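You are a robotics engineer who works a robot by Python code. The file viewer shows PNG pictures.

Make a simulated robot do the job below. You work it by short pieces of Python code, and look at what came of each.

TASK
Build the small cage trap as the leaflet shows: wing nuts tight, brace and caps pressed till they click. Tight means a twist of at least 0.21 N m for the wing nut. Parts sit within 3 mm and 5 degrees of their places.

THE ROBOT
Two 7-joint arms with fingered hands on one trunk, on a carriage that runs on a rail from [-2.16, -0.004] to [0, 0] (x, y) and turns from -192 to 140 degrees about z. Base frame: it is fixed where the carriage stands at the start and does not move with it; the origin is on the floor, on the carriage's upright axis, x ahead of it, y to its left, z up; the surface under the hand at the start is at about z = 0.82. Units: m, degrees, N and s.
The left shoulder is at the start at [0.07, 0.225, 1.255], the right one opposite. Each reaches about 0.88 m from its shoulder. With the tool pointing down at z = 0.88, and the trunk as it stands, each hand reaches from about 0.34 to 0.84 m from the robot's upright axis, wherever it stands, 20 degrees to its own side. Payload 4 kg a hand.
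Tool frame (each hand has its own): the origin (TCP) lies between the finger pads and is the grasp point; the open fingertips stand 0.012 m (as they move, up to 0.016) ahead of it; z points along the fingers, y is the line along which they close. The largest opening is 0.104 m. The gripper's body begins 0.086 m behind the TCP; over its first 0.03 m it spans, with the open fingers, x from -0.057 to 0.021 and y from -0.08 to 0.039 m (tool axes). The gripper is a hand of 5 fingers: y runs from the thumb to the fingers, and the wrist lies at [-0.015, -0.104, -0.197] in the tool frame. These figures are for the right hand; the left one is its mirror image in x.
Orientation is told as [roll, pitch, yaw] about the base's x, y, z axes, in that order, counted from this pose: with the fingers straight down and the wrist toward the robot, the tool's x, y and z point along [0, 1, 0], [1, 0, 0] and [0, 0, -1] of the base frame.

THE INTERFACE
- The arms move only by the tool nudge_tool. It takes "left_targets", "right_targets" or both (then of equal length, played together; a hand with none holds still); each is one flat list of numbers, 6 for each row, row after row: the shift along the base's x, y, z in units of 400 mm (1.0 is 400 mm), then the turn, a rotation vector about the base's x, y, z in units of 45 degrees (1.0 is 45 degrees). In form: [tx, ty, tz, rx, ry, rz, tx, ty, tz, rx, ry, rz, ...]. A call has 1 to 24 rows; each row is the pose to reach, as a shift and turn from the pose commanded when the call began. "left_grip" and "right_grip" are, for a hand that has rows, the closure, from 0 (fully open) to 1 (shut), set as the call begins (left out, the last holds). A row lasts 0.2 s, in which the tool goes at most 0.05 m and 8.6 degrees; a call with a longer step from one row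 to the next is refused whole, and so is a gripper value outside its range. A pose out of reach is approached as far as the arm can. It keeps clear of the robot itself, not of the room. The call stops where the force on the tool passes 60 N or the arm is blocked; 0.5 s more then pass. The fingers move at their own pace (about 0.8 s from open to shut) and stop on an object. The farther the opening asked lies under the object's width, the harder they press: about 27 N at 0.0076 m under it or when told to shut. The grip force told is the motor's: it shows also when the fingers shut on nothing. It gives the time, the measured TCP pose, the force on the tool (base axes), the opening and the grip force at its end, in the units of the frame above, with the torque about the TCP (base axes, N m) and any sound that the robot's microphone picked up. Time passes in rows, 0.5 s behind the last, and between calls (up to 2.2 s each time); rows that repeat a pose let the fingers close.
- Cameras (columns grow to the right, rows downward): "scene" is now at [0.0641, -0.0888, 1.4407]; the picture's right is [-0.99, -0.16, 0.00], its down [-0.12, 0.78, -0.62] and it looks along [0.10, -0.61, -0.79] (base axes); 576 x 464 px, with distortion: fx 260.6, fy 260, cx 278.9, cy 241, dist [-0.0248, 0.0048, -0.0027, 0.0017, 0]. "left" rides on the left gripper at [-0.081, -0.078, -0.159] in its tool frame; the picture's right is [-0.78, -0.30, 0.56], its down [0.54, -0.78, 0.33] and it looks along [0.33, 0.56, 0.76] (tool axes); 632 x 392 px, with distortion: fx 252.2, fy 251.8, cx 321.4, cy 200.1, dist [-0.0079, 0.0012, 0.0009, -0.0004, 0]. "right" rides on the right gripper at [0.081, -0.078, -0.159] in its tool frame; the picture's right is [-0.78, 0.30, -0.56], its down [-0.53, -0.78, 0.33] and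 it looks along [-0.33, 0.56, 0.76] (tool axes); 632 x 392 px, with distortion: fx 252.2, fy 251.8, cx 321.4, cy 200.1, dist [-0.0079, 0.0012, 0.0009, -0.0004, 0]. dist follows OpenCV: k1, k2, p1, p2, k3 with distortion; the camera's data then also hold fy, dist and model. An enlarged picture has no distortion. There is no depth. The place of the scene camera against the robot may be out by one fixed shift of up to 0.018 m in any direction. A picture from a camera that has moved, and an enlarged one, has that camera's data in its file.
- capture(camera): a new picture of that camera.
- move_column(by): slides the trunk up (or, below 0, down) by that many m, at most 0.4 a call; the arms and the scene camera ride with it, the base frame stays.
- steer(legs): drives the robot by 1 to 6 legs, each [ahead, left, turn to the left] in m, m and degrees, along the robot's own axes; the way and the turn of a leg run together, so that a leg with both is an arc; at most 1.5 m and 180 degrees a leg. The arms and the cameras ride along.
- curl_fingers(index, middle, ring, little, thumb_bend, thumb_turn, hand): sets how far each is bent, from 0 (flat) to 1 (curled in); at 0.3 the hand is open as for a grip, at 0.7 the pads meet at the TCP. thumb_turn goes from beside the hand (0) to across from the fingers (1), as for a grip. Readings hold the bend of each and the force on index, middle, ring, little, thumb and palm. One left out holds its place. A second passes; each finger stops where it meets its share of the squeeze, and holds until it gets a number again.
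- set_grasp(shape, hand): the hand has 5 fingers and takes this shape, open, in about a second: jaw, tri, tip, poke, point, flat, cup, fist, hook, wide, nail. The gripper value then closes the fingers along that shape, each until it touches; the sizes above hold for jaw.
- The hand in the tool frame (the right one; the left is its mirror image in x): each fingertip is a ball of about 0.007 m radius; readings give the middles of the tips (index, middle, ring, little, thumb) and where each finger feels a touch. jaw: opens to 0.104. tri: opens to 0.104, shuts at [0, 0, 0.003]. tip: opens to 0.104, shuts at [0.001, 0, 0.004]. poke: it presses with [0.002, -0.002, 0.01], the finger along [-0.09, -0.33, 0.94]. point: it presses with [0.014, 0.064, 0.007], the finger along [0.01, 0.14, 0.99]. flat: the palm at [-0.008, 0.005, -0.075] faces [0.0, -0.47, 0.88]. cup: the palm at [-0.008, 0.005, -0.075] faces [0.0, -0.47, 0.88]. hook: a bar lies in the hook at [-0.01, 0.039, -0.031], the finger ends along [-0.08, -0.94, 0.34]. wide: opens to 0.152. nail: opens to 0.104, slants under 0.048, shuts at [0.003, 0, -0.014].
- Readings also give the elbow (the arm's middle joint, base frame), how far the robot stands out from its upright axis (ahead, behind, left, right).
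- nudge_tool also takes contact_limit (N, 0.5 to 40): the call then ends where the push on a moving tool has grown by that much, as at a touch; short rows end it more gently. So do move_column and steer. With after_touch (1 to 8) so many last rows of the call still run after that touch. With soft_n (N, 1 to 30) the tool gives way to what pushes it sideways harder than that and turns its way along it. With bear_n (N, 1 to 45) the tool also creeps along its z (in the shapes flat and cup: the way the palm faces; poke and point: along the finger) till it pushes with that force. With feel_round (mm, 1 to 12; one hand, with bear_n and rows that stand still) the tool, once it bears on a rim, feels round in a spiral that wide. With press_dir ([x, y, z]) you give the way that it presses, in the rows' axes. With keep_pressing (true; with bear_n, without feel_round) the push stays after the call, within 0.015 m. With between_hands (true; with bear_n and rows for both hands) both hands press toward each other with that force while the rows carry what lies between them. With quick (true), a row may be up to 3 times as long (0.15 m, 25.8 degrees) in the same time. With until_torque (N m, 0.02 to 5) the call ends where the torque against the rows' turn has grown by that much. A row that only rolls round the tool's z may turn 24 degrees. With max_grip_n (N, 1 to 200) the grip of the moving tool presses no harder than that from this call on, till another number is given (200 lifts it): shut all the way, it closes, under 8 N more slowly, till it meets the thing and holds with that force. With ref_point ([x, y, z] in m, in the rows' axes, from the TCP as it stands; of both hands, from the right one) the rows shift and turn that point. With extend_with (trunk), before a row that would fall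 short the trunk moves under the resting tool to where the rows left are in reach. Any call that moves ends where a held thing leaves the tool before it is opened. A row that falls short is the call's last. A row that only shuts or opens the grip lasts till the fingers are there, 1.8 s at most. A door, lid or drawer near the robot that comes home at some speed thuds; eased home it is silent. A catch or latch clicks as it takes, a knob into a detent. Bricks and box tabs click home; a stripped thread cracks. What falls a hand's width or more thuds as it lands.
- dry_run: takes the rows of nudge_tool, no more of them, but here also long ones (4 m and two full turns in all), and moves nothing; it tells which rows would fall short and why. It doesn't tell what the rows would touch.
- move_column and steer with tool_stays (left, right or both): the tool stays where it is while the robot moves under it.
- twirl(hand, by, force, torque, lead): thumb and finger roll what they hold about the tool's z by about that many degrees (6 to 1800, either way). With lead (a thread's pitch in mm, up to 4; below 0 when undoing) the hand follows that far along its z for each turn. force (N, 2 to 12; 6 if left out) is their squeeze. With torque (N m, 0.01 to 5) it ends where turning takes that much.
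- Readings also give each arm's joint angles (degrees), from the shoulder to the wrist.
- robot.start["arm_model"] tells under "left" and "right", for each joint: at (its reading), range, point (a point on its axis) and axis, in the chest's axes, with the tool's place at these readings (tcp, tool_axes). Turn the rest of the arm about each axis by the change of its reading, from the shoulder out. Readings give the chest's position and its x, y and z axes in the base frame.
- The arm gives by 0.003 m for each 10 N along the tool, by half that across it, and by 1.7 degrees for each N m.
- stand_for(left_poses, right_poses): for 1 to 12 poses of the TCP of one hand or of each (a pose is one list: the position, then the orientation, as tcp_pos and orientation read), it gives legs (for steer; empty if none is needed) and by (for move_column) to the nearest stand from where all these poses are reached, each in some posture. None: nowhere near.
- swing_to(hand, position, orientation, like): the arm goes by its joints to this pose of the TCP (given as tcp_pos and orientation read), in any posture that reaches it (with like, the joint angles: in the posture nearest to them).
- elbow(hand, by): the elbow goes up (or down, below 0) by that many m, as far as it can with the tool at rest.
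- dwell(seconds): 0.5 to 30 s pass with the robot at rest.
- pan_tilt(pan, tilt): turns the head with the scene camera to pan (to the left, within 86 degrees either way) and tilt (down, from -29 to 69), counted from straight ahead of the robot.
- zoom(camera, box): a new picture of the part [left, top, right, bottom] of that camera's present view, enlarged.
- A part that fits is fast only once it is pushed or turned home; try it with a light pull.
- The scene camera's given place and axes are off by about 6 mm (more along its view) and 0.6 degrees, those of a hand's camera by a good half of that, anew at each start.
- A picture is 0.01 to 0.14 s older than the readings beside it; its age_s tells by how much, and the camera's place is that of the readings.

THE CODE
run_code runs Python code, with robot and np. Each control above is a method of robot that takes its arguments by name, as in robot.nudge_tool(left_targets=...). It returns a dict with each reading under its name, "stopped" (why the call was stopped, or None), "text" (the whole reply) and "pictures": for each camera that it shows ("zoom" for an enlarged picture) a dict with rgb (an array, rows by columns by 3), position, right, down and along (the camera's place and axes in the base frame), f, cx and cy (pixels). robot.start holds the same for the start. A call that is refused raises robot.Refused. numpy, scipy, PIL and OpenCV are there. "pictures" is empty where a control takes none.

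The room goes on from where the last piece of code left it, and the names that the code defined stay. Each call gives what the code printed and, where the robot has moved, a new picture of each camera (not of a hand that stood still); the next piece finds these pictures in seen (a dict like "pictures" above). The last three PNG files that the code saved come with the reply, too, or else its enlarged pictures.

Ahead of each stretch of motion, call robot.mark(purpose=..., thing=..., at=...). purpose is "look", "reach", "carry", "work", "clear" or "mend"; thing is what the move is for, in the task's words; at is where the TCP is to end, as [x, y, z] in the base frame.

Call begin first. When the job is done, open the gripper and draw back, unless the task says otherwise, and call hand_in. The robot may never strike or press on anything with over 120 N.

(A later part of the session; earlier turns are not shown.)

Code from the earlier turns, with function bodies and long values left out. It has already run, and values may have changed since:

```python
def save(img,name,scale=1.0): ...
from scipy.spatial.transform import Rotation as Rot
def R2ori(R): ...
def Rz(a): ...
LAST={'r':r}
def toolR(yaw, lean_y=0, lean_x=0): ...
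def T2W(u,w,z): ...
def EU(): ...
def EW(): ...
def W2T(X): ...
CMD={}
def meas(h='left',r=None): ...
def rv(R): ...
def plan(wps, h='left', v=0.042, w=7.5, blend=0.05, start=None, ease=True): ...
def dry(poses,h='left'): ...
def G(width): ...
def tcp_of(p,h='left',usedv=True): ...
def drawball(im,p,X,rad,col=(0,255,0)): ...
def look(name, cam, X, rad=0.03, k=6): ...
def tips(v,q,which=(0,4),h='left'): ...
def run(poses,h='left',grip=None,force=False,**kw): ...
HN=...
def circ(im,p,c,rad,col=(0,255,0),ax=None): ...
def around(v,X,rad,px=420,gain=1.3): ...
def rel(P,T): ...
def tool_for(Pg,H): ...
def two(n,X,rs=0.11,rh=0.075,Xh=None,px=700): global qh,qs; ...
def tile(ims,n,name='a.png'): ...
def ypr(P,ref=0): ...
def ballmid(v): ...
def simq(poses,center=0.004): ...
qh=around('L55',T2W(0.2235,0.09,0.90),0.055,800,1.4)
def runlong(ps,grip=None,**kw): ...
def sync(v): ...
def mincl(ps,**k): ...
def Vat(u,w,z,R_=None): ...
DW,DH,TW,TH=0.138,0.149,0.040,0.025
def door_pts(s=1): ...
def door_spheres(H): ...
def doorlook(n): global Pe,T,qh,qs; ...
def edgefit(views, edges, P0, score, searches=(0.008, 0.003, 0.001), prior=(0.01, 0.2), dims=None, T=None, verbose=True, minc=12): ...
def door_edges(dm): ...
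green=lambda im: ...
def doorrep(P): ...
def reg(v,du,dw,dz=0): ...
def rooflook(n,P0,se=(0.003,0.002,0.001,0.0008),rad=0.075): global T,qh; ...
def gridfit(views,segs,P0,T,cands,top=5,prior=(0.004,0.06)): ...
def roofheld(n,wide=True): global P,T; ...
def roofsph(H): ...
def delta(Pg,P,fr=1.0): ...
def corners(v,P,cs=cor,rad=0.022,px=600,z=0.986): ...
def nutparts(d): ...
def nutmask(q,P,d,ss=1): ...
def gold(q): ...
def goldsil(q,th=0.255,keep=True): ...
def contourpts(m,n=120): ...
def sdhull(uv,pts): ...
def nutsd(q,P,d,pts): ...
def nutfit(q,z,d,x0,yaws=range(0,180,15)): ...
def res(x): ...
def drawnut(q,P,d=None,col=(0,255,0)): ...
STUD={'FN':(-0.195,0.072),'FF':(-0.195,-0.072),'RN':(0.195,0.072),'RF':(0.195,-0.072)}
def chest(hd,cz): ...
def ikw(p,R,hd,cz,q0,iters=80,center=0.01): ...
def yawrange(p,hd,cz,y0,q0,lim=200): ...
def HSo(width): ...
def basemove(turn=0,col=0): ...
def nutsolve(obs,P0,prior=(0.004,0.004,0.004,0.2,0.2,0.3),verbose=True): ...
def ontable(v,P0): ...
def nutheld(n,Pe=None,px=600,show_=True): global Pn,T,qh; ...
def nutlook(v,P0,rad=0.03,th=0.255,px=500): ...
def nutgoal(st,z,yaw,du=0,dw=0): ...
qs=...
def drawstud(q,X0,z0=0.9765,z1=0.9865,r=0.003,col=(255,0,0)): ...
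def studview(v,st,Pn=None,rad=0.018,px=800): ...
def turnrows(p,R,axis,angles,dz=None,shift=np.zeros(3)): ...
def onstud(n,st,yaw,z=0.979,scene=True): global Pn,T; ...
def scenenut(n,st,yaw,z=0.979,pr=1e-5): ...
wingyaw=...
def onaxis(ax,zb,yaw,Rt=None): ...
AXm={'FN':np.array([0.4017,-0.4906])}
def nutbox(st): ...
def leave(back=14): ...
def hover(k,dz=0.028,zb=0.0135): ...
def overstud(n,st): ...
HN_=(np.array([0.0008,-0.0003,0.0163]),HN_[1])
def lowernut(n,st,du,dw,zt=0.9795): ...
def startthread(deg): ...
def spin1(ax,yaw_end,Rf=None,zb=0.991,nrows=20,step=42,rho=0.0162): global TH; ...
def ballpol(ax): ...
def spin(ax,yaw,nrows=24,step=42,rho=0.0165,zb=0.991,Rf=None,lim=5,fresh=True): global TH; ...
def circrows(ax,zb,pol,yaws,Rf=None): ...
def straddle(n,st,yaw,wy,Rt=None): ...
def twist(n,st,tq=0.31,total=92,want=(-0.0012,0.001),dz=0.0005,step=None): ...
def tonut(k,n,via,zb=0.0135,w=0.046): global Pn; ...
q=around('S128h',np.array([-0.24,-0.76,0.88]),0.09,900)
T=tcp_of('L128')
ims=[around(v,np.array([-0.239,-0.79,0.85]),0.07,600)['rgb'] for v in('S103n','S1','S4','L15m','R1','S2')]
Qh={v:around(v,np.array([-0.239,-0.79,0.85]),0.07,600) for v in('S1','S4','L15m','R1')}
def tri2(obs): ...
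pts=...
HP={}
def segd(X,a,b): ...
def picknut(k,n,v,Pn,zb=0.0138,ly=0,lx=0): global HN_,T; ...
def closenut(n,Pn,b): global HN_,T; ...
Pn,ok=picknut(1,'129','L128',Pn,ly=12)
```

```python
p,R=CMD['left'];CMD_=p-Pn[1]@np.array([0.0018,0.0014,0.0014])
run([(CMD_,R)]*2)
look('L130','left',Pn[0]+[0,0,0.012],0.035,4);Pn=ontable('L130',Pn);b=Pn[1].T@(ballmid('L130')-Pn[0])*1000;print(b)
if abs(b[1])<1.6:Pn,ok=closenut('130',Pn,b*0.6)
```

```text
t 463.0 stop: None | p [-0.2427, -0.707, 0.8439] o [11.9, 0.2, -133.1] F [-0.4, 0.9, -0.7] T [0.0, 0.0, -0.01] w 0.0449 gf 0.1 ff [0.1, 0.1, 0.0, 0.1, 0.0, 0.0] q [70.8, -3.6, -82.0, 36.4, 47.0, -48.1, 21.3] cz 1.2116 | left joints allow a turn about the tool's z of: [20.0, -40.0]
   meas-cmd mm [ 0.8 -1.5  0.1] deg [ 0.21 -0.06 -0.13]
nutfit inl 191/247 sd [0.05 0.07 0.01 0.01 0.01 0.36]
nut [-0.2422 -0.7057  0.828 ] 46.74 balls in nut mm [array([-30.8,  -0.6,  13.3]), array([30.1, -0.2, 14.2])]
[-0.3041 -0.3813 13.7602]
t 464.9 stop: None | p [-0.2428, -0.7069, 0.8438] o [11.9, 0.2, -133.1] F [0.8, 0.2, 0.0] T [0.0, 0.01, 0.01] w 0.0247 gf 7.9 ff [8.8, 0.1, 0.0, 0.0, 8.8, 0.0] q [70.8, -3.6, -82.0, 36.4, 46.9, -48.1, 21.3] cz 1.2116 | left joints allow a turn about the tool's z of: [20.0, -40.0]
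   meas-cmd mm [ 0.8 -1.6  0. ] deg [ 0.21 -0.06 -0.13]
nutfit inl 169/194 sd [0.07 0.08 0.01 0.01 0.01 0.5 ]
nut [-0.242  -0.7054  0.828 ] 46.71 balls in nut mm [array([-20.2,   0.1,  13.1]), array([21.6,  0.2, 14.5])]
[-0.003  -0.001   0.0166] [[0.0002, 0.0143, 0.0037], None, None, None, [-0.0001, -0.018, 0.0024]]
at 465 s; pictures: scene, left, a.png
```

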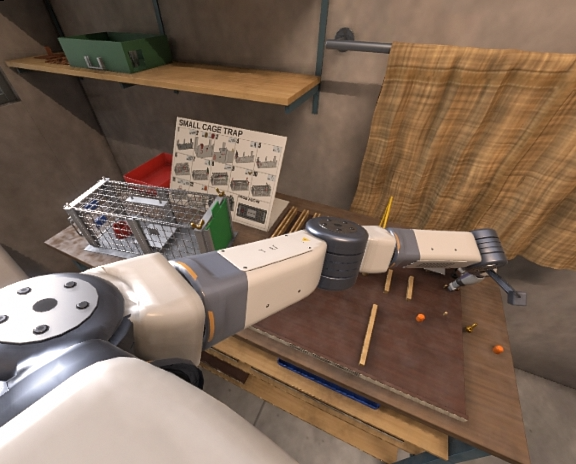

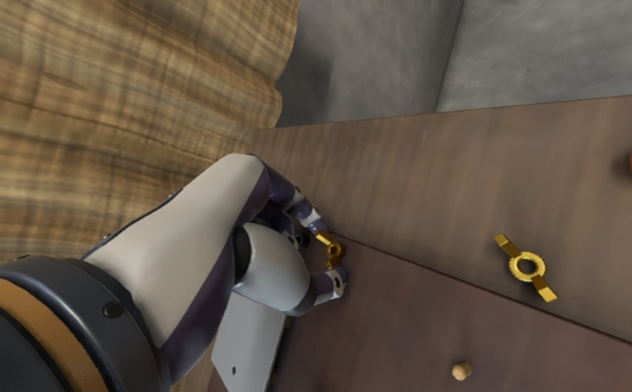

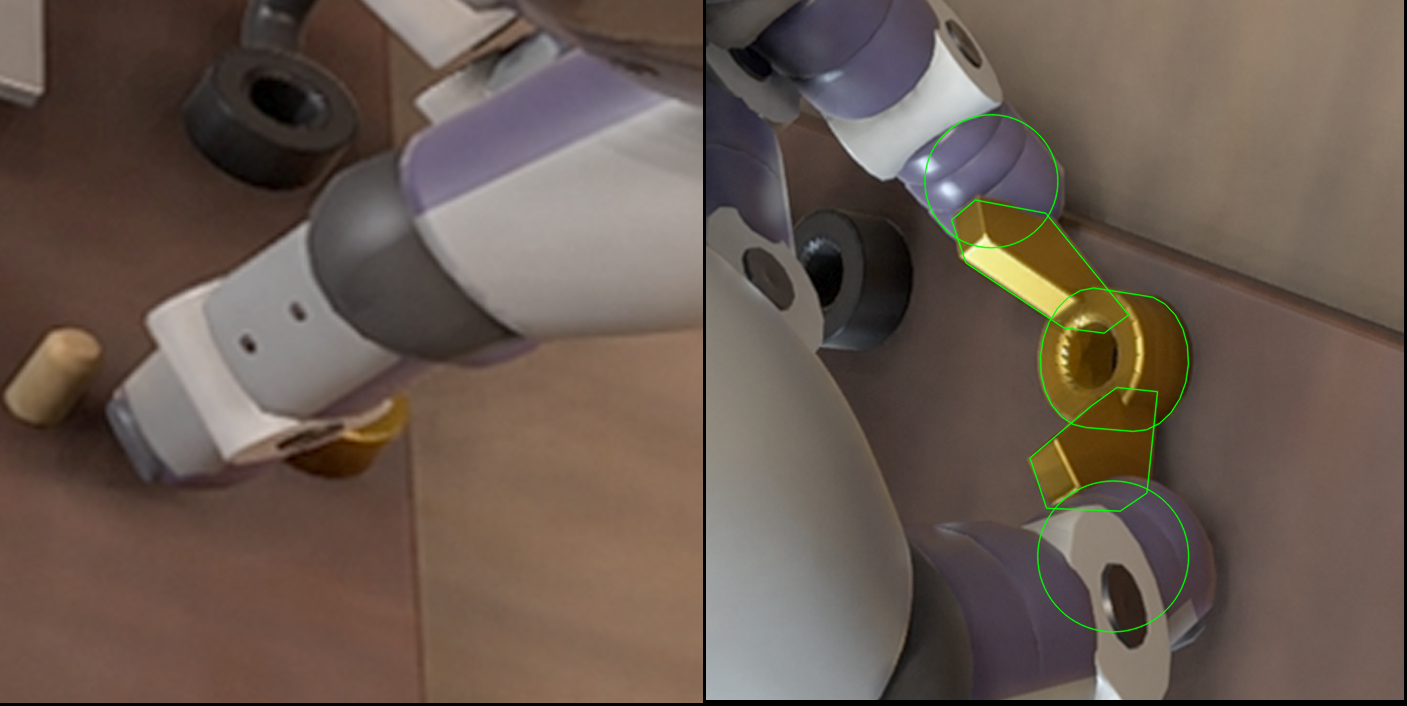

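```python
def nutgoal(st,z,yaw,du=0,dw=0):
    return tool_for((T2W(STUD[st][0]+du,STUD[st][1]+dw,z),Rz(yaw+180)),HN_)
sync('L130g');p,R=CMD['left'];tg=nutgoal('RN',0.9965,-15);print(R2ori(tg[1]))
NSP2=np.array([np.r_[HN_[0]+HN_[1]@np.array([0,0,0.005]),0.008],[0,0.012,0.003,0.007],[0,-0.012,0.003,0.007]])
ps=plan([(p+[0.0,0.006,0.055],None,0.025),(np.array([-0.14,-0.64,1.0]),toolR(-128,12)),(np.array([0.02,-0.60,1.05]),toolR(-112,12)),(np.array([0.42,-0.56,1.055]),toolR(-62,12)),(tg[0]+[-0.03,-0.01,0.032],toolR(-18,12)),(tg[0],tg[1],0.013)],w=8.3,blend=0.05,v=0.047)
print(len(ps),dry(ps));print(simq(ps)[::4])
if mincl(ps[:-1],extra=NSP2,hs=HSo(0.029),top=5,skip=('tray','table'))>3 and dry(ps).startswith('every'):
    robot.mark(purpose='carry',thing='wing nut',at=list(map(float,tg[0])))
    runlong(ps);overstud('131','RN')
```

```text
[ 12.0494   0.2515 -14.7762]
30 every row is in reach
left fingertips at the last pose, as now bent (base frame): [[0.804, -0.414, 1.008], [0.781, -0.412, 1.069], [0.783, -0.397, 1.08], [0.784, -0.387, 1.088], [0.763, -0.403, 1.01]]
[[ 72.  -2. -82.  40.  46. -50.  23.   0.]
 [ 78.  17. -79.  78.  46. -71.  37.   0.]
 [ 82.  42. -75. 110.  50. -89.  51.   0.]
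 [ 82.  68. -74. 123.  54. -93.  61.   0.]
 [ 81.  91. -73. 121.  56. -90.  61.   0.]
 [ 77. 108. -75. 111.  57. -84.  60.   0.]
 [ 75. 115. -78.  89.  59. -78.  57.   0.]
 [ 73. 113. -83.  73.  61. -71.  57.   0.]]
clear mm: [(7.2, 'studRN', 'part', 28), (14.1, 'handle', 'rpip', 0), (20.2, 'roofp', 'part', 28), (23.2, 'postRN', 'part', 28), (25.2, 'side2', 'part', 28)] | rows 29 ik err 0.0000 q_end [ 73. 113. -83.  73.  61. -71.  57.]
t 470.3 stop: None | p [0.658, -0.4559, 1.049] o [12.2, 0.4, -30.4] F [0.0, 0.0, -0.5] T [0.03, -0.02, 0.02] w 0.0249 gf 8.4 ff [8.4, 0.0, 0.0, 0.0, 8.5, 0.0] q [78.7, 115.1, -78.4, 97.2, 57.6, -81.2, 57.8] cz 1.212 | left joints allow a turn about the tool's z of: [130.0, -60.0]
   meas-cmd mm [-5.1  3.   1. ] deg [ 0.37  0.25 -0.38]
t 472.0 stop: None | p [0.7842, -0.4092, 1.0126] o [12.1, 0.6, -15.3] F [-0.1, 0.0, -0.2] T [0.01, -0.01, -0.04] w 0.0249 gf 8.1 ff [8.3, 0.0, 0.1, 0.0, 8.3, 0.0] q [79.3, 112.4, -86.3, 72.5, 59.2, -72.4, 54.8] cz 1.2116 | left joints allow a turn about the tool's z of: [90.0, -80.0]
   meas-cmd mm [-0.3  1.7 -0.8] deg [ 0.14  0.32 -0.52]
nutfit inl 166/196 sd [0.48 0.36 0.63 0.62 0.64 0.68]
nut [ 0.7831 -0.409   0.9963] [164.46  -0.47  -1.38] balls in nut mm [array([-18.9,  -1.1,  12.1]), array([21.6, -0.6, 13.8])] in tool [-3.4 -1.  16. ]
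nut trap [0.1947 0.0732 0.9963] stud (0.195, 0.072)
at 472 s; pictures: scene, left, a.png
```

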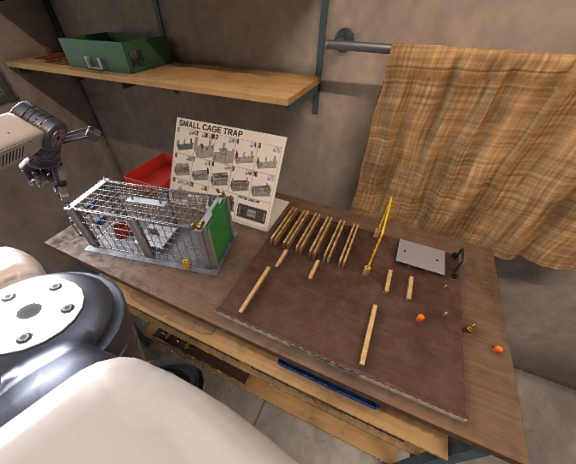

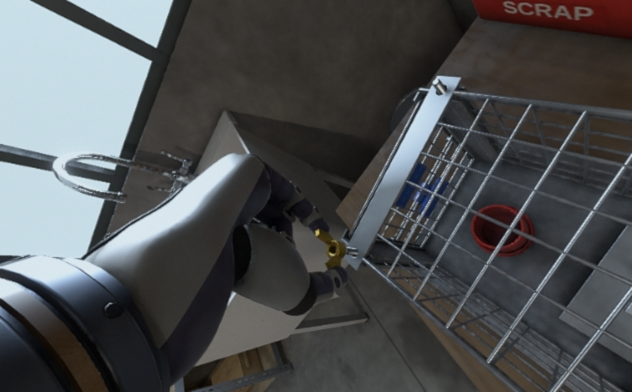

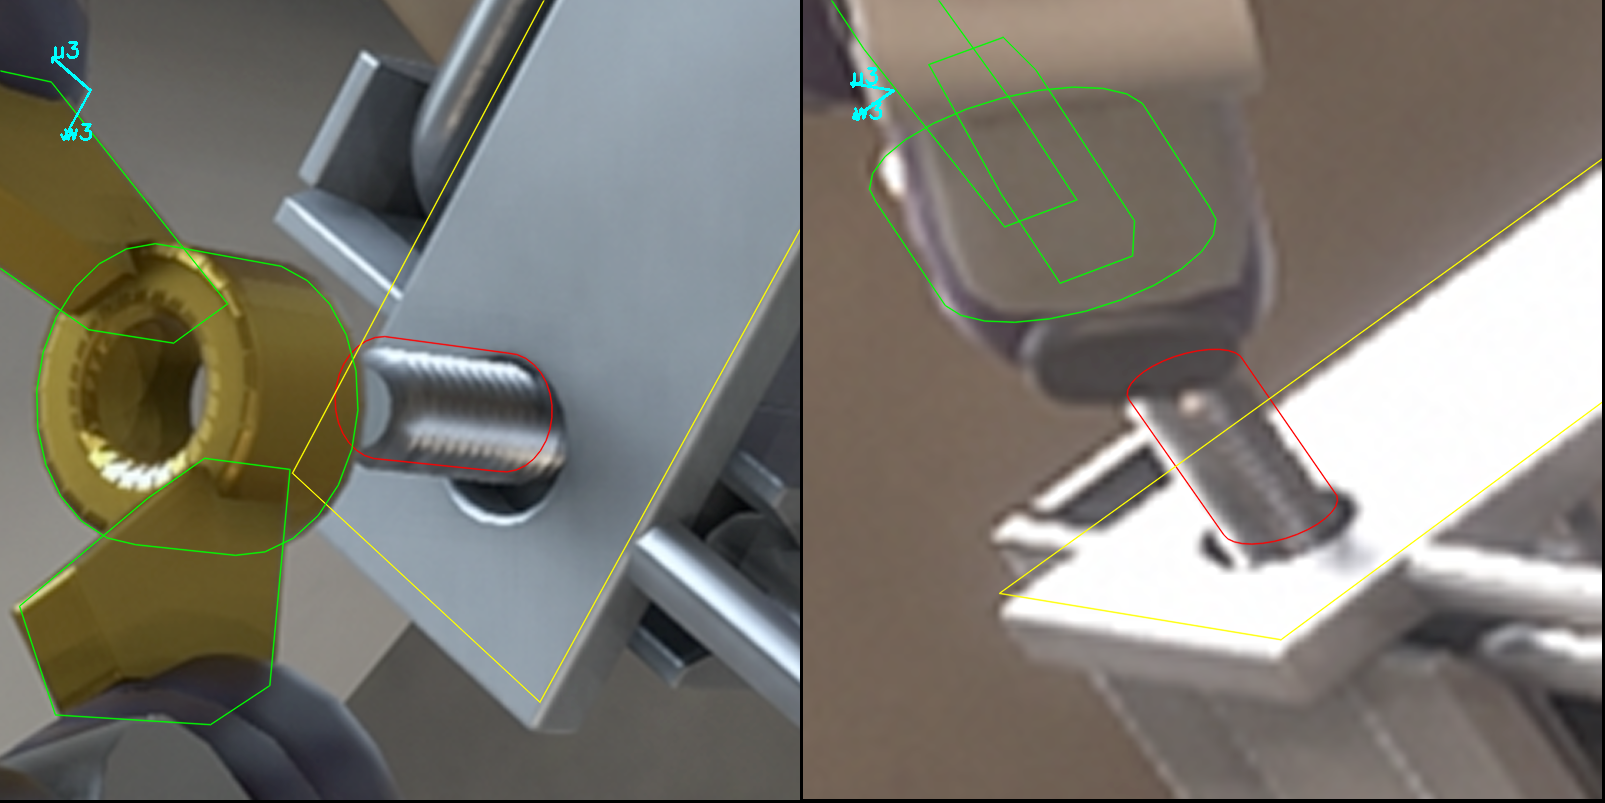

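```python
ST='RN';r=lowernut('132','RN',-0.0003,-0.0007,zt=0.979)
```

```text
t 473.8 stop: stopped in row 7 (left hand): the force on the tool changed by as much as was asked; the commanded pose now lies on the row's line, as far along as the tool got | p [0.7849, -0.4102, 1.0021] o [12.1, 0.5, -14.9] F [-0.1, -0.4, -0.5] T [-0.01, 0.01, -0.01] w 0.025 gf 8.4 ff [8.3, 0.0, 0.1, 0.0, 8.3, 0.0] q [79.1, 111.8, -88.1, 71.6, 59.4, -71.0, 56.1] cz 1.2115 | left joints allow a turn about the tool's z of: [90.0, -70.0] / stopped in row 7 (left hand): the force on the tool changed by as much as was asked; the commanded pose now lies on the row's line, as far along as the tool got
nutfit inl 86/200 sd [0.7  0.58 1.04 0.54 0.51 0.99]
nut [0.1998 0.0738 0.9822] [162.79  -0.09  -0.11] balls in nut mm [array([-17.1,   2.5,  17. ]), array([23.3,  4.5, 18.9])] in tool [-0.6  1.  21.5]
at 474 s; pictures: scene, left, a.png
```

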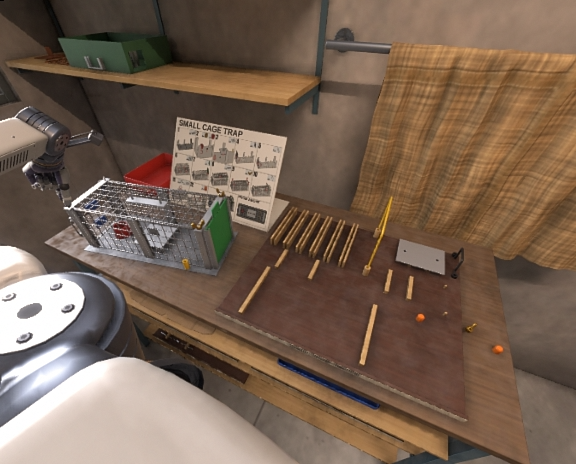

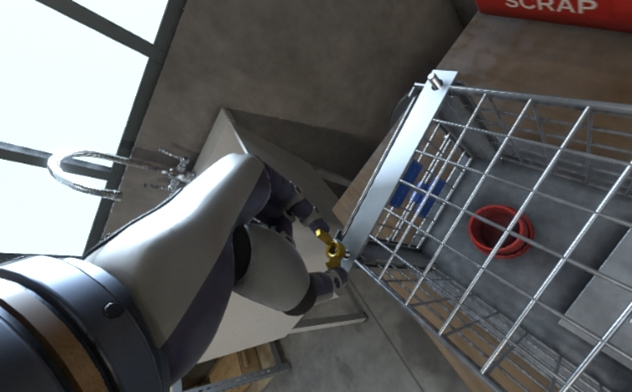

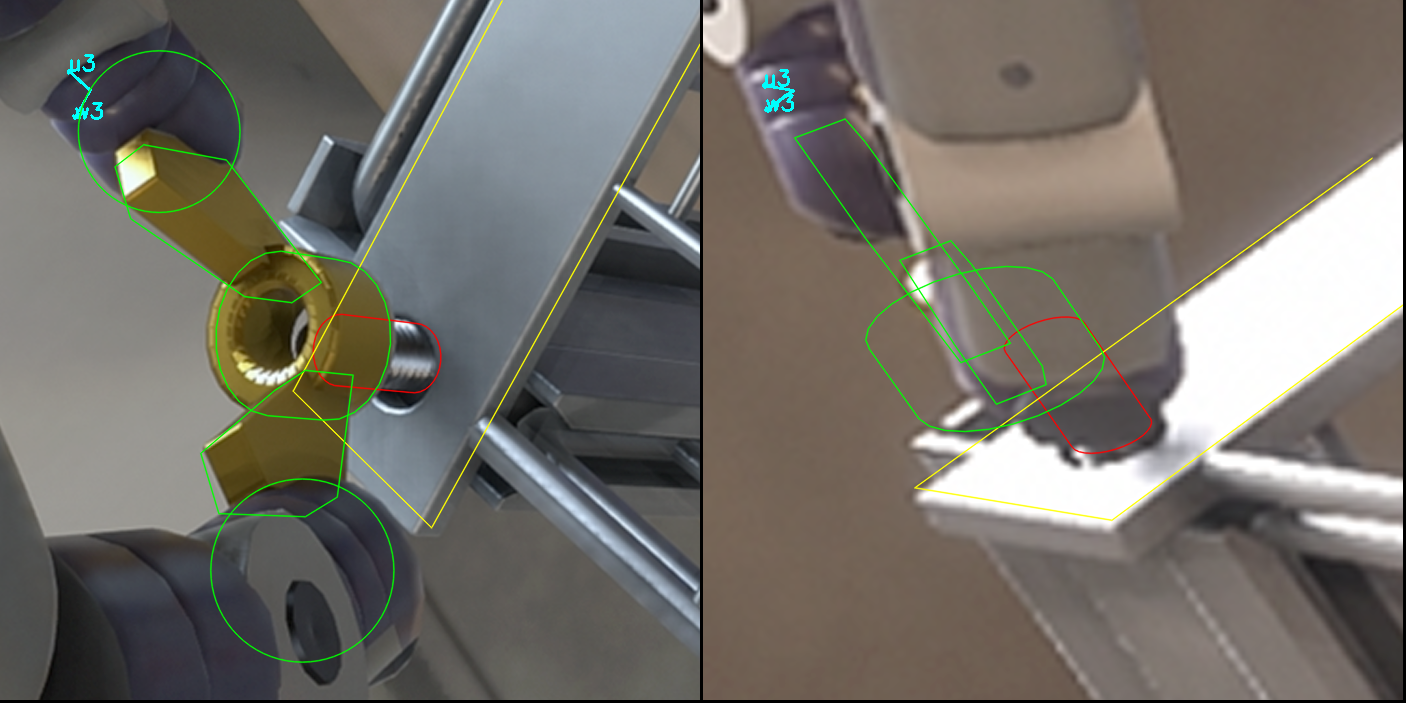

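```python
CMD['left']=meas();HN_=(np.array([-0.0032,-0.001,0.0163]),HN_[1])
nutheld('133',show_=False);print(W2T(Pn[0]))
q1=studview('L133','RN',Pn,0.015,1000);circ(q1['rgb'],q1,Pn[0],0.0033,(0,255,255));circ(q1['rgb'],q1,T2W(0.195,0.072,0.9875),0.002,(255,0,255));save(q1['rgb'],'a.png')
q2=around('L133',T2W(0.195,0.072,0.985),0.015,1000,1.5);save(q2['rgb'],'b.png')
```

```text
nutfit inl 152/197 sd [0.52 0.44 0.73 0.64 0.7  0.72]
nut [ 0.7855 -0.4093  0.9865] [163.91  -0.1   -6.11] balls in nut mm [array([-19. ,  -1. ,  12.6]), array([21.5,  0.1, 14.6])] in tool [-2.1 -1.  16.8]
[0.197  0.0725 0.9865]
at 474 s; pictures: a.png, b.png
```

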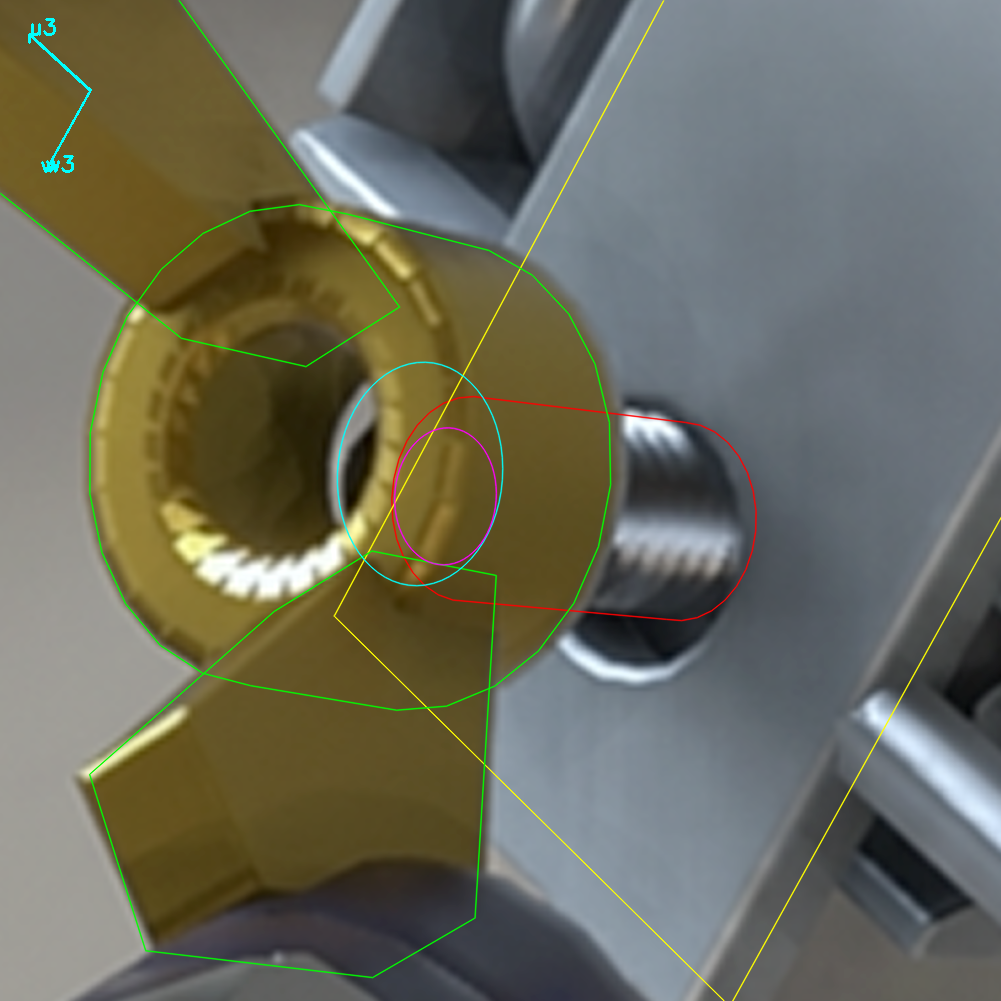

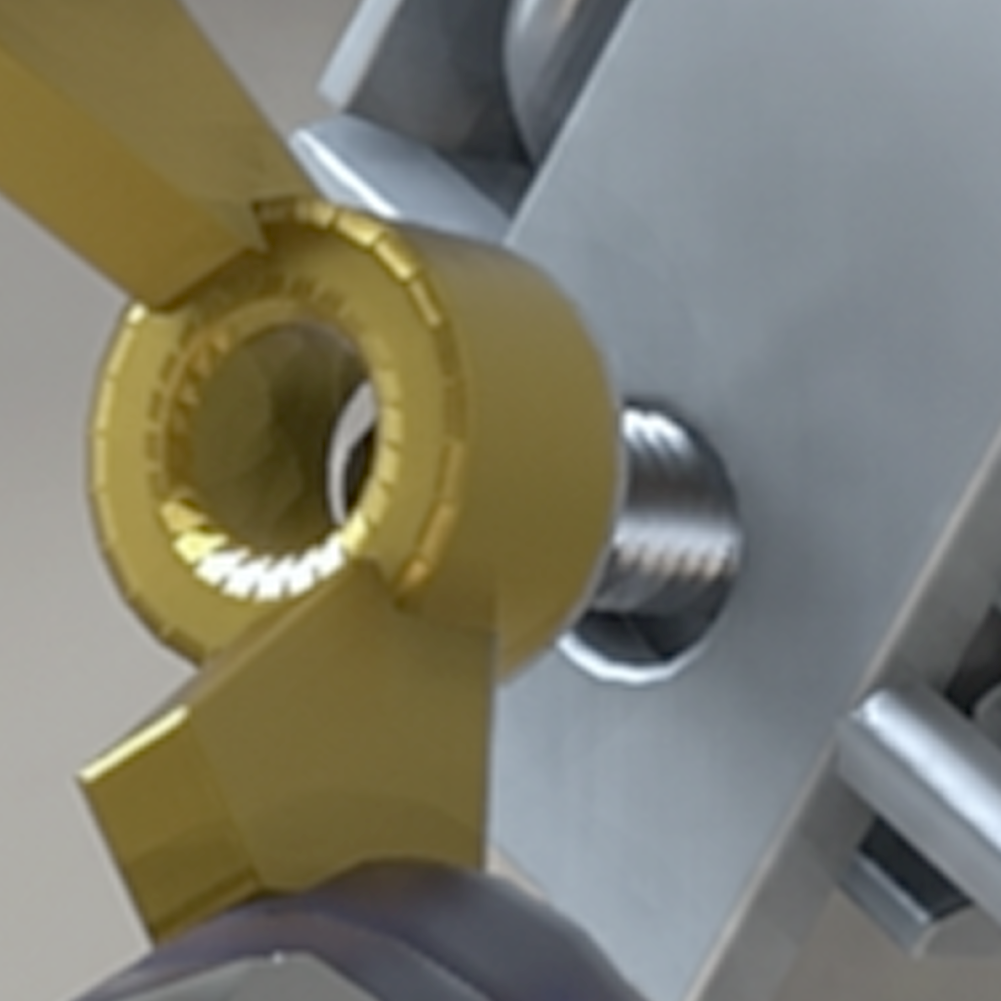

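```python
p,R=CMD['left'];p1=p-0.0009*EU()+0.0012*EW()
r=run([(p1+[0,0,-dz],R) for dz in(-0.0003,0.001,0.0025,0.004,0.0055,0.007,0.0085)],contact_limit=3)
HN_=(np.array([-0.0028,-0.001,0.0165]),HN_[1]);CMD['left']=meas();nutheld('134',show_=False);print(W2T(Pn[0]))
q1=studview('L134','RN',Pn,0.02,800);save(q1['rgb'],'a.png')
```

```text
t 476.0 stop: stopped in row 7 (left hand): the force on the tool changed by as much as was asked; the commanded pose now lies on the row's line, as far along as the tool got | p [0.7849, -0.4087, 0.9962] o [12.1, 0.5, -14.9] F [0.2, -0.4, 1.0] T [0.01, -0.02, -0.02] w 0.0252 gf 7.9 ff [8.5, 0.0, 0.1, 0.0, 7.6, 0.0] q [78.9, 112.0, -89.1, 72.2, 59.5, -70.2, 57.0] cz 1.2115 | left joints allow a turn about the tool's z of: [90.0, -70.0] / stopped in row 7 (left hand): the force on the tool changed by as much as was asked; the commanded pose now lies on the row's line, as far along as the tool got
nutfit inl 167/198 sd [0.49 0.38 0.65 0.62 0.72 0.77]
nut [ 0.7841 -0.4086  0.9803] [163.37  -0.26  -0.42] balls in nut mm [array([-18.8,  -0.2,  11.9]), array([21.7,  0.1, 13.9])] in tool [-3.  -0.2 15.9]
[0.1957 0.0734 0.9803]
at 476 s; pictures: scene, left, a.png
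```

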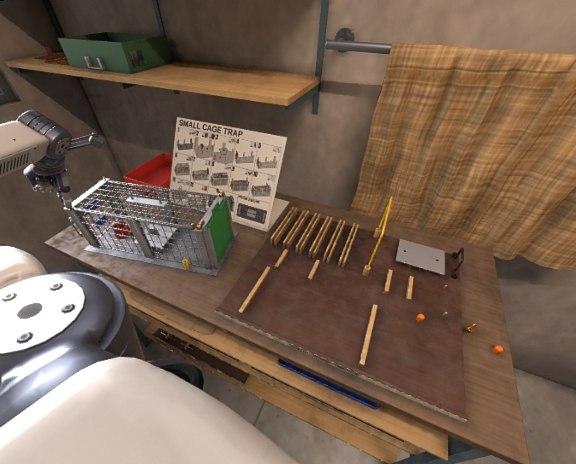

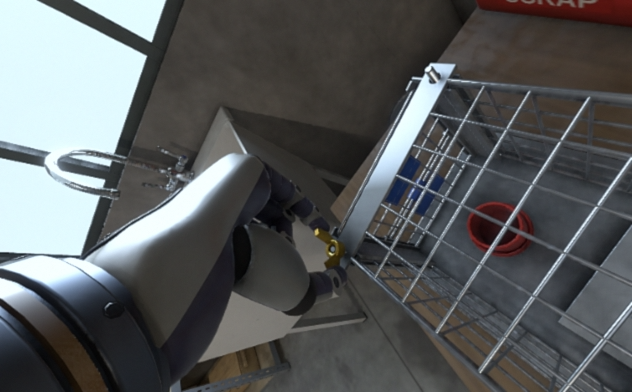

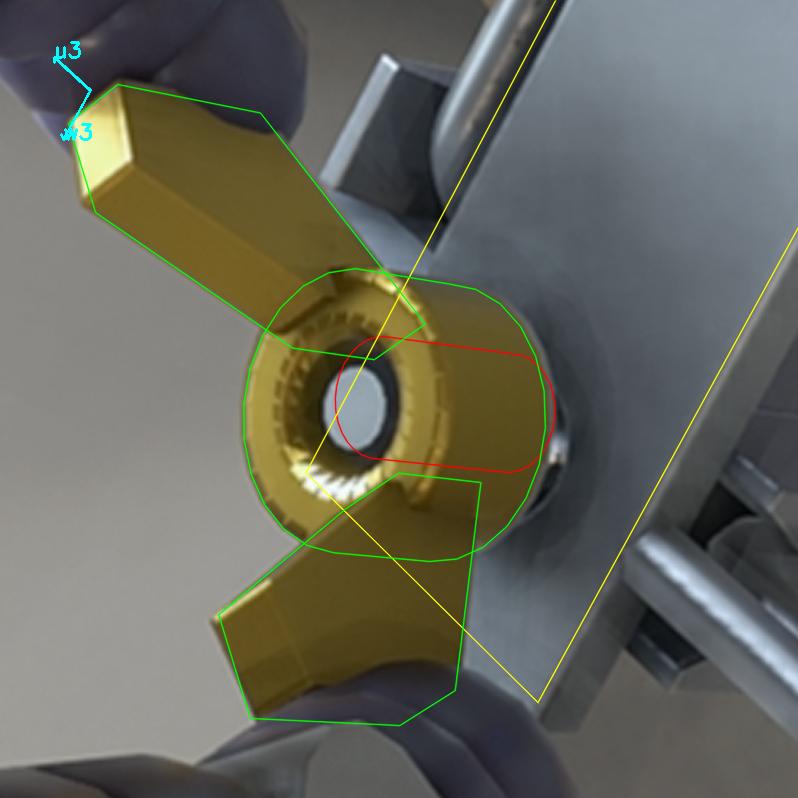

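```python
def startthread(deg):
    CMD['left']=meas();p,R=CMD['left'];ax=p+R@rel(Pn,T)[0]
    n=int(np.ceil(deg/8));ps=turnrows(p,R,ax,[-4]+list(np.linspace(-4,-deg,n+1)[1:]))
    robot.mark(purpose='work',thing='wing nut',at=list(map(float,ps[-1][0])))
    return run(ps,bear_n=2,press_dir=[0,0,-1],until_torque=0.14),ax
def spin1(ax,Rend,zb=0.9937,nrows=20,step=42,rho=0.0168):
    global TH
    CMD['left']=meas();R0=CMD['left'][1];y0=np.degrees(np.arctan2(R0[1,1],R0[0,1]))
    pol=[(0.031,y0),(0.030,y0-10),(0.025,y0-40),(0.020,y0-75)]+[(rho,y0-115-step*i) for i in range(nrows)]
    fr=np.r_[0,0,np.linspace(0,1,8),[1]*20][:len(pol)]
    ps=circrows(ax,zb,pol,fr,lambda f:Rot.from_rotvec(rv(Rend@R0.T)*f).as_matrix()@R0);TH=pol[-1][1];return ps
r,ax=startthread(42);AXm['RN']=(ax[:2]+T2W(0.195,0.072,0)[:2])/2;print(AXm)
ps=spin1(AXm[ST],toolR(-45));print(dry(ps)[:100])
if mincl(ps,hs=HSo(0.046),skip=('stud'+ST,),top=5)>3:
    r=run(ps,grip=G(0.046),contact_limit=6);print('ball',ballpol(AXm[ST]),TH%360)
    onstud('135',ST,wingyaw())
```

```text
t 477.9 stop: None | p [0.7842, -0.4102, 0.9961] o [12.1, 0.6, -57.2] F [0.3, 1.5, 1.5] T [0.01, -0.02, -0.01] w 0.0247 gf 7.3 ff [7.9, 0.0, 0.0, 0.1, 8.5, 0.0] q [84.0, 120.5, -92.6, 73.8, 79.8, -47.9, 5.3] cz 1.2116 | left joints allow a turn about the tool's z of: [60.0, -130.0]
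{'FN': array([ 0.4017, -0.4906]), 'FF': array([ 0.4317, -0.6313]), 'RN': array([ 0.7841, -0.4092])}
every row is in reach
left fingertips at the last pose, as now bent (base frame): [[0.769, -0.384, 0
clear mm: [(10.6, 'roofp', 'itip', 1), (13.7, 'postRN', 'itip', 21), (15.7, 'rearpanel', 'itip', 9), (15.7, 'side2', 'itip', 4), (63.8, 'pin', 'itip', 17)] | rows 24 ik err 0.0000 q_end [ 85. 130. -93.  83.  82. -48.  20.]
t 489.6 stop: None | p [0.7532, -0.3707, 0.9973] o [-0.3, -0.2, -45.1] F [-1.7, -0.5, 1.6] T [0.0, -0.03, -0.06] w 0.0453 gf 0.0 ff [2.4, 0.0, 0.1, 0.0, 0.0, 0.0] q [86.2, 129.9, -93.3, 83.4, 81.3, -48.5, 20.3] cz 1.2126 | left joints allow a turn about the tool's z of: [80.0, -140.0]
   meas-cmd mm [-2.3  0.1 -0.7] deg [-0.35  0.07 -0.1 ]
ball (np.float64(0.01983994970433571), np.float64(118.97999272750545), np.float64(0.9931037574961187)) 109.79999999999995
nutfit inl 45/221 sd [1.   0.38 1.3  0.54 0.56 2.18]
nut [0.1955 0.0719 0.9782] [88.42  0.   -0.09] balls in nut mm [array([17.8, 11.5, 14.3]), array([58.9, 54.4, 15.6])] in tool [-5.6 49.1 18.6]
at 490 s; pictures: scene, left, a.png
```

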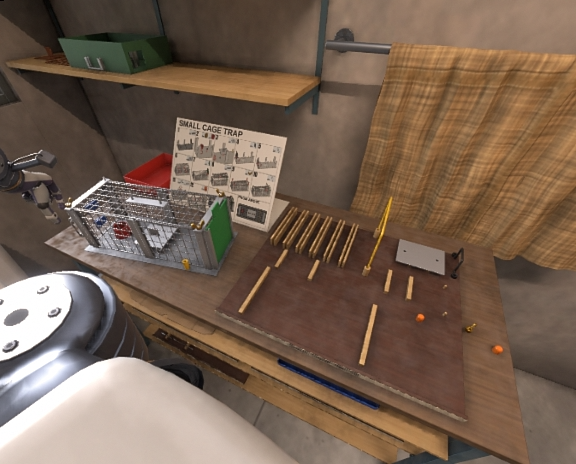

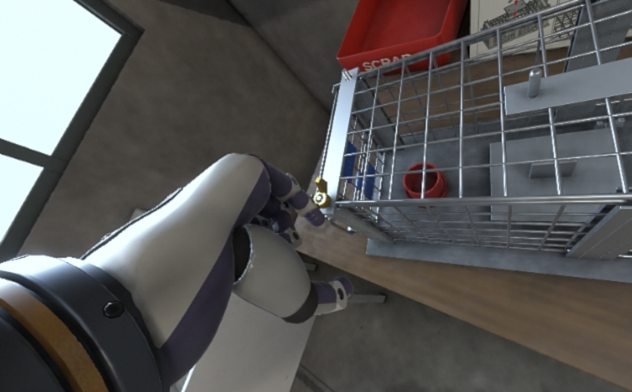

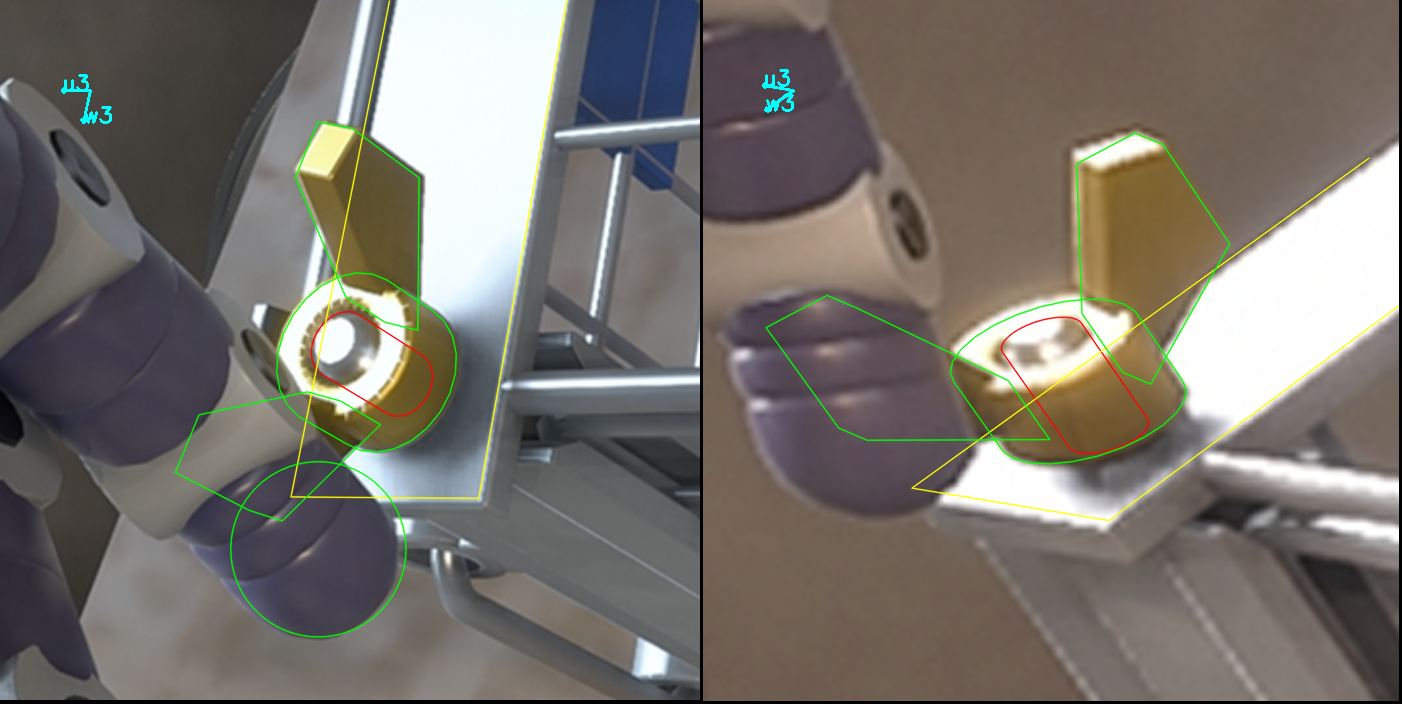

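```python
r=spin(AXm[ST]+np.array([0.001,0]),-45,nrows=24,step=35,zb=0.992,rho=0.0158,lim=6,fresh=False)
onstud('136',ST,wingyaw(),z=0.977)
```

```text
t 498.1 stop: stopped in row 22 (left hand): the force on the tool changed by as much as was asked; the commanded pose now lies on the row's line, as far along as the tool got | p [0.7471, -0.3779, 0.9955] o [-0.5, 0.0, -45.8] F [-1.1, 0.3, 0.1] T [-0.04, 0.01, -0.02] w 0.0454 gf 0.0 ff [1.2, 0.1, 0.0, 0.1, 0.1, 0.0] q [85.0, 129.4, -92.9, 84.3, 81.7, -48.1, 21.1] cz 1.2093 | left joints allow a turn about the tool's z of: [80.0, -140.0] / stopped in row 22 (left hand): the force on the tool changed by as much as was asked; the commanded pose now lies on the row's line, as far along as the tool got
ball (np.float64(0.01966546388947422), np.float64(149.78308492854333), np.float64(0.9911984184237245)) 3.7999999999999545
nutfit inl 59/146 sd [1.18 0.35 1.42 0.56 0.56 0.96]
nut [0.1947 0.0718 0.9775] [117.82  -0.02  -0.08] balls in nut mm [array([17.6,  8.6, 14.8]), array([73.7, 26.7, 14.8])] in tool [ 4.5 47.3 17.4]
at 498 s; pictures: scene, left, a.png
```

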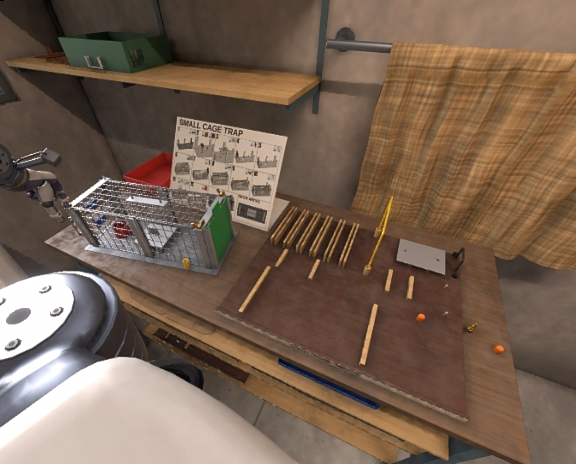

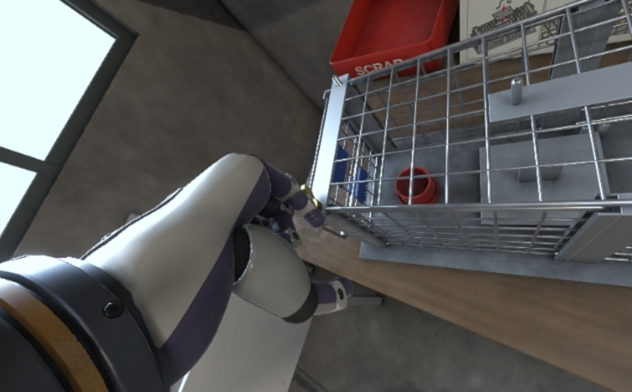

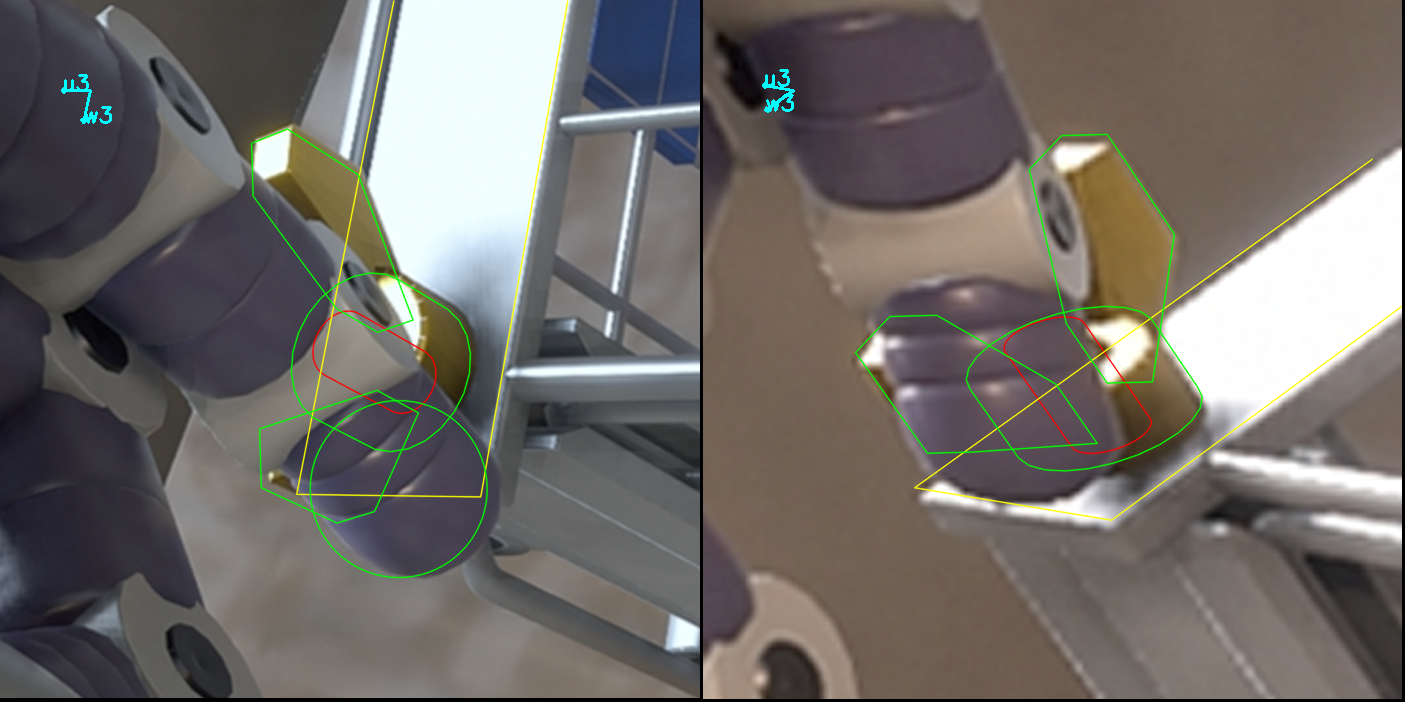

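```python
straddle('137','RN',-11,117.8)
h=rel(Pn,T)[0];print(h)
```

```text
8 every row is in reach
left fingertips at the last pose, as now bent (base frame): [[0.813, -0.414, 0.99], [0.782, -0.402, 1.04], [0.782, -0.384, 1.049], [0.783, -0.373, 1.055], [0.754, -0.404, 0.99]] [ 75. 117. -89.  75.  66. -60.  66.   0.]
clear mm: [(5.8, 'roofp', 'ttip', 7), (8.7, 'postRN', 'itip', 7), (10.7, 'rearpanel', 'itip', 7), (13.5, 'side2', 'ttip', 7)] | rows 8 ik err 0.0000 q_end [ 75. 117. -89.  75.  66. -60.  66.]
t 500.1 stop: None | p [0.7851, -0.4115, 0.9927] o [-0.2, -0.3, -10.8] F [-1.4, 0.2, -0.5] T [0.01, -0.01, -0.01] w 0.0468 gf 0.0 ff [0.0, 0.0, 0.1, 0.0, 0.1, 0.0] q [76.1, 116.5, -89.7, 75.1, 65.1, -60.5, 66.1] cz 1.2093 | left joints allow a turn about the tool's z of: [90.0, -80.0]
   meas-cmd mm [ 1.  -2.  -0.3] deg [-0.25 -0.26  0.2 ]
nutfit inl 192/266 sd [0.31 0.24 0.58 0.46 0.41 0.45]
nut [0.1963 0.0727 0.977 ] [118.52   0.21  -0.11] balls in nut mm [array([-20.7, -23.5,  12.2]), array([16.3, 23.4, 13.3])] in tool [ 1.8 -2.5 16.1]
[ 0.0018 -0.0025  0.0161]
at 500 s; pictures: scene, left, a.png
```

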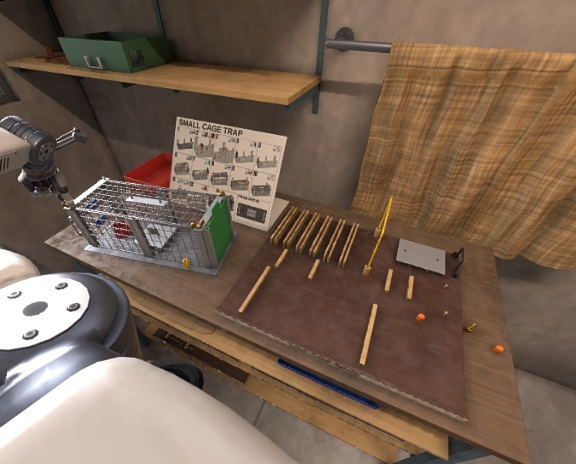

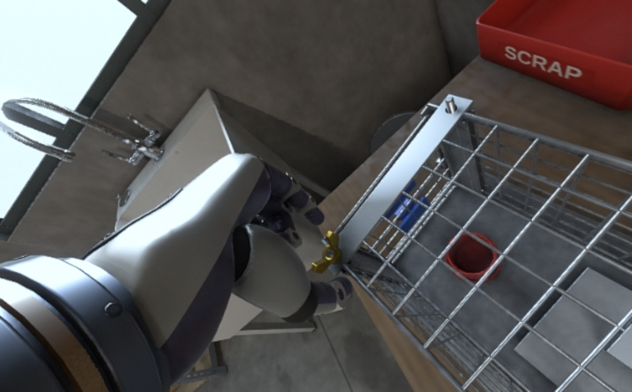

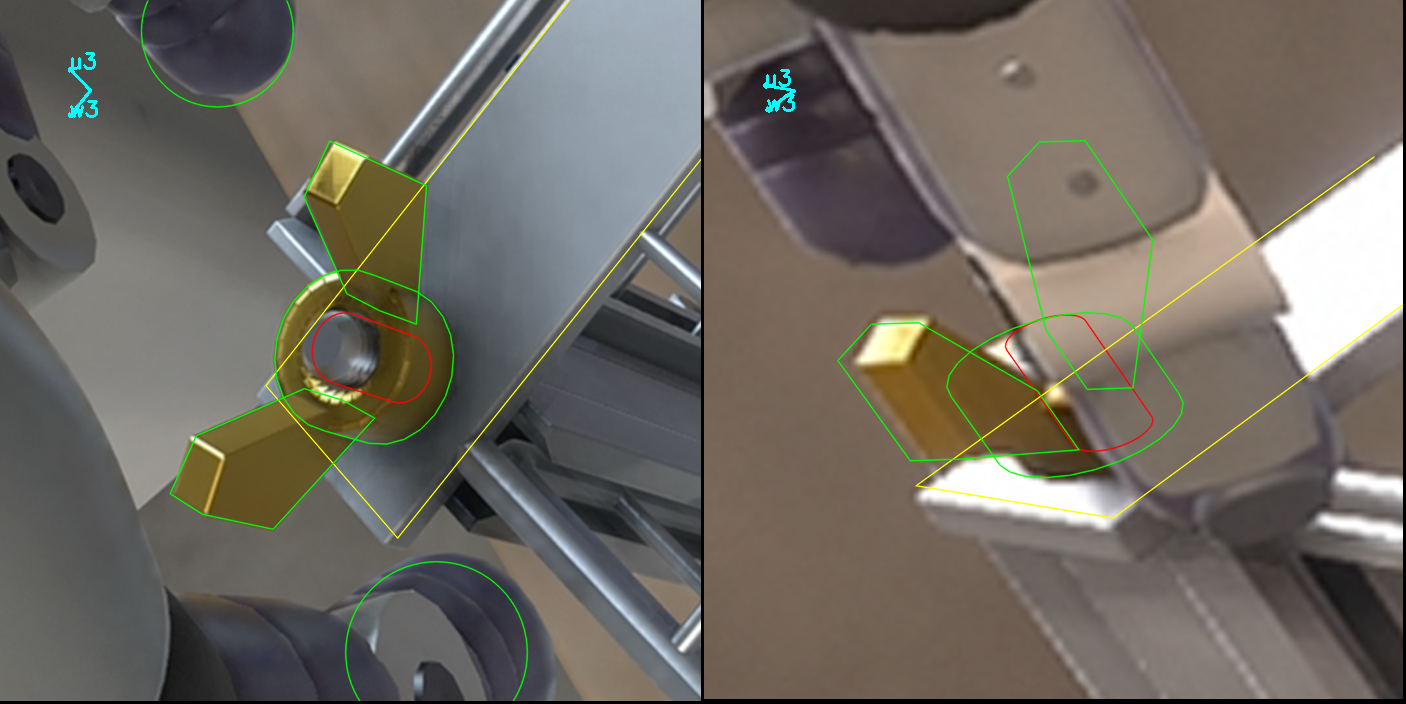

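```python
twist('138','RN',total=88,want=(-0.0006,0.0004),dz=0)
```

```text
t 506.7 stop: stopped in row 21 (left hand): the torque grew by the amount asked; the commanded pose is now the measured one | p [0.7862, -0.4076, 0.9942] o [0.4, -0.5, -82.6] F [3.0, 0.2, 1.0] T [0.0, -0.04, 0.26] w 0.0121 gf 0.2 ff [9.1, 0.1, 0.0, 0.0, 6.5, 0.1] q [100.6, 115.6, -93.5, 50.1, 108.7, -64.0, -46.9] cz 1.2094 | left joints allow a turn about the tool's z of: [20.0, -150.0] / stopped in row 21 (left hand): the torque grew by the amount asked; the commanded pose is now the measured one
[[-0.0004, 0.0149, 0.0054], [-0.007, -0.0121, 0.0036]] [[-0.0056, 0.0152, 0.0029], None, None, None, [-0.0016, -0.0123, 0.0013]]
nutfit inl 50/164 sd [0.7  0.73 1.35 0.55 0.55 1.32]
nut [0.1958 0.0718 0.9767] [79.73 -0.05 -0.06] balls in nut mm [array([-11.9,  -6.1,  13.1]), array([11.8,  8.4, 14.5])] in tool [-2.6  1.6 18.3]
scene: side -0.56 z 0.97680 yaw 69.4 inl 75/205
at 507 s; pictures: scene, left, a.png
```

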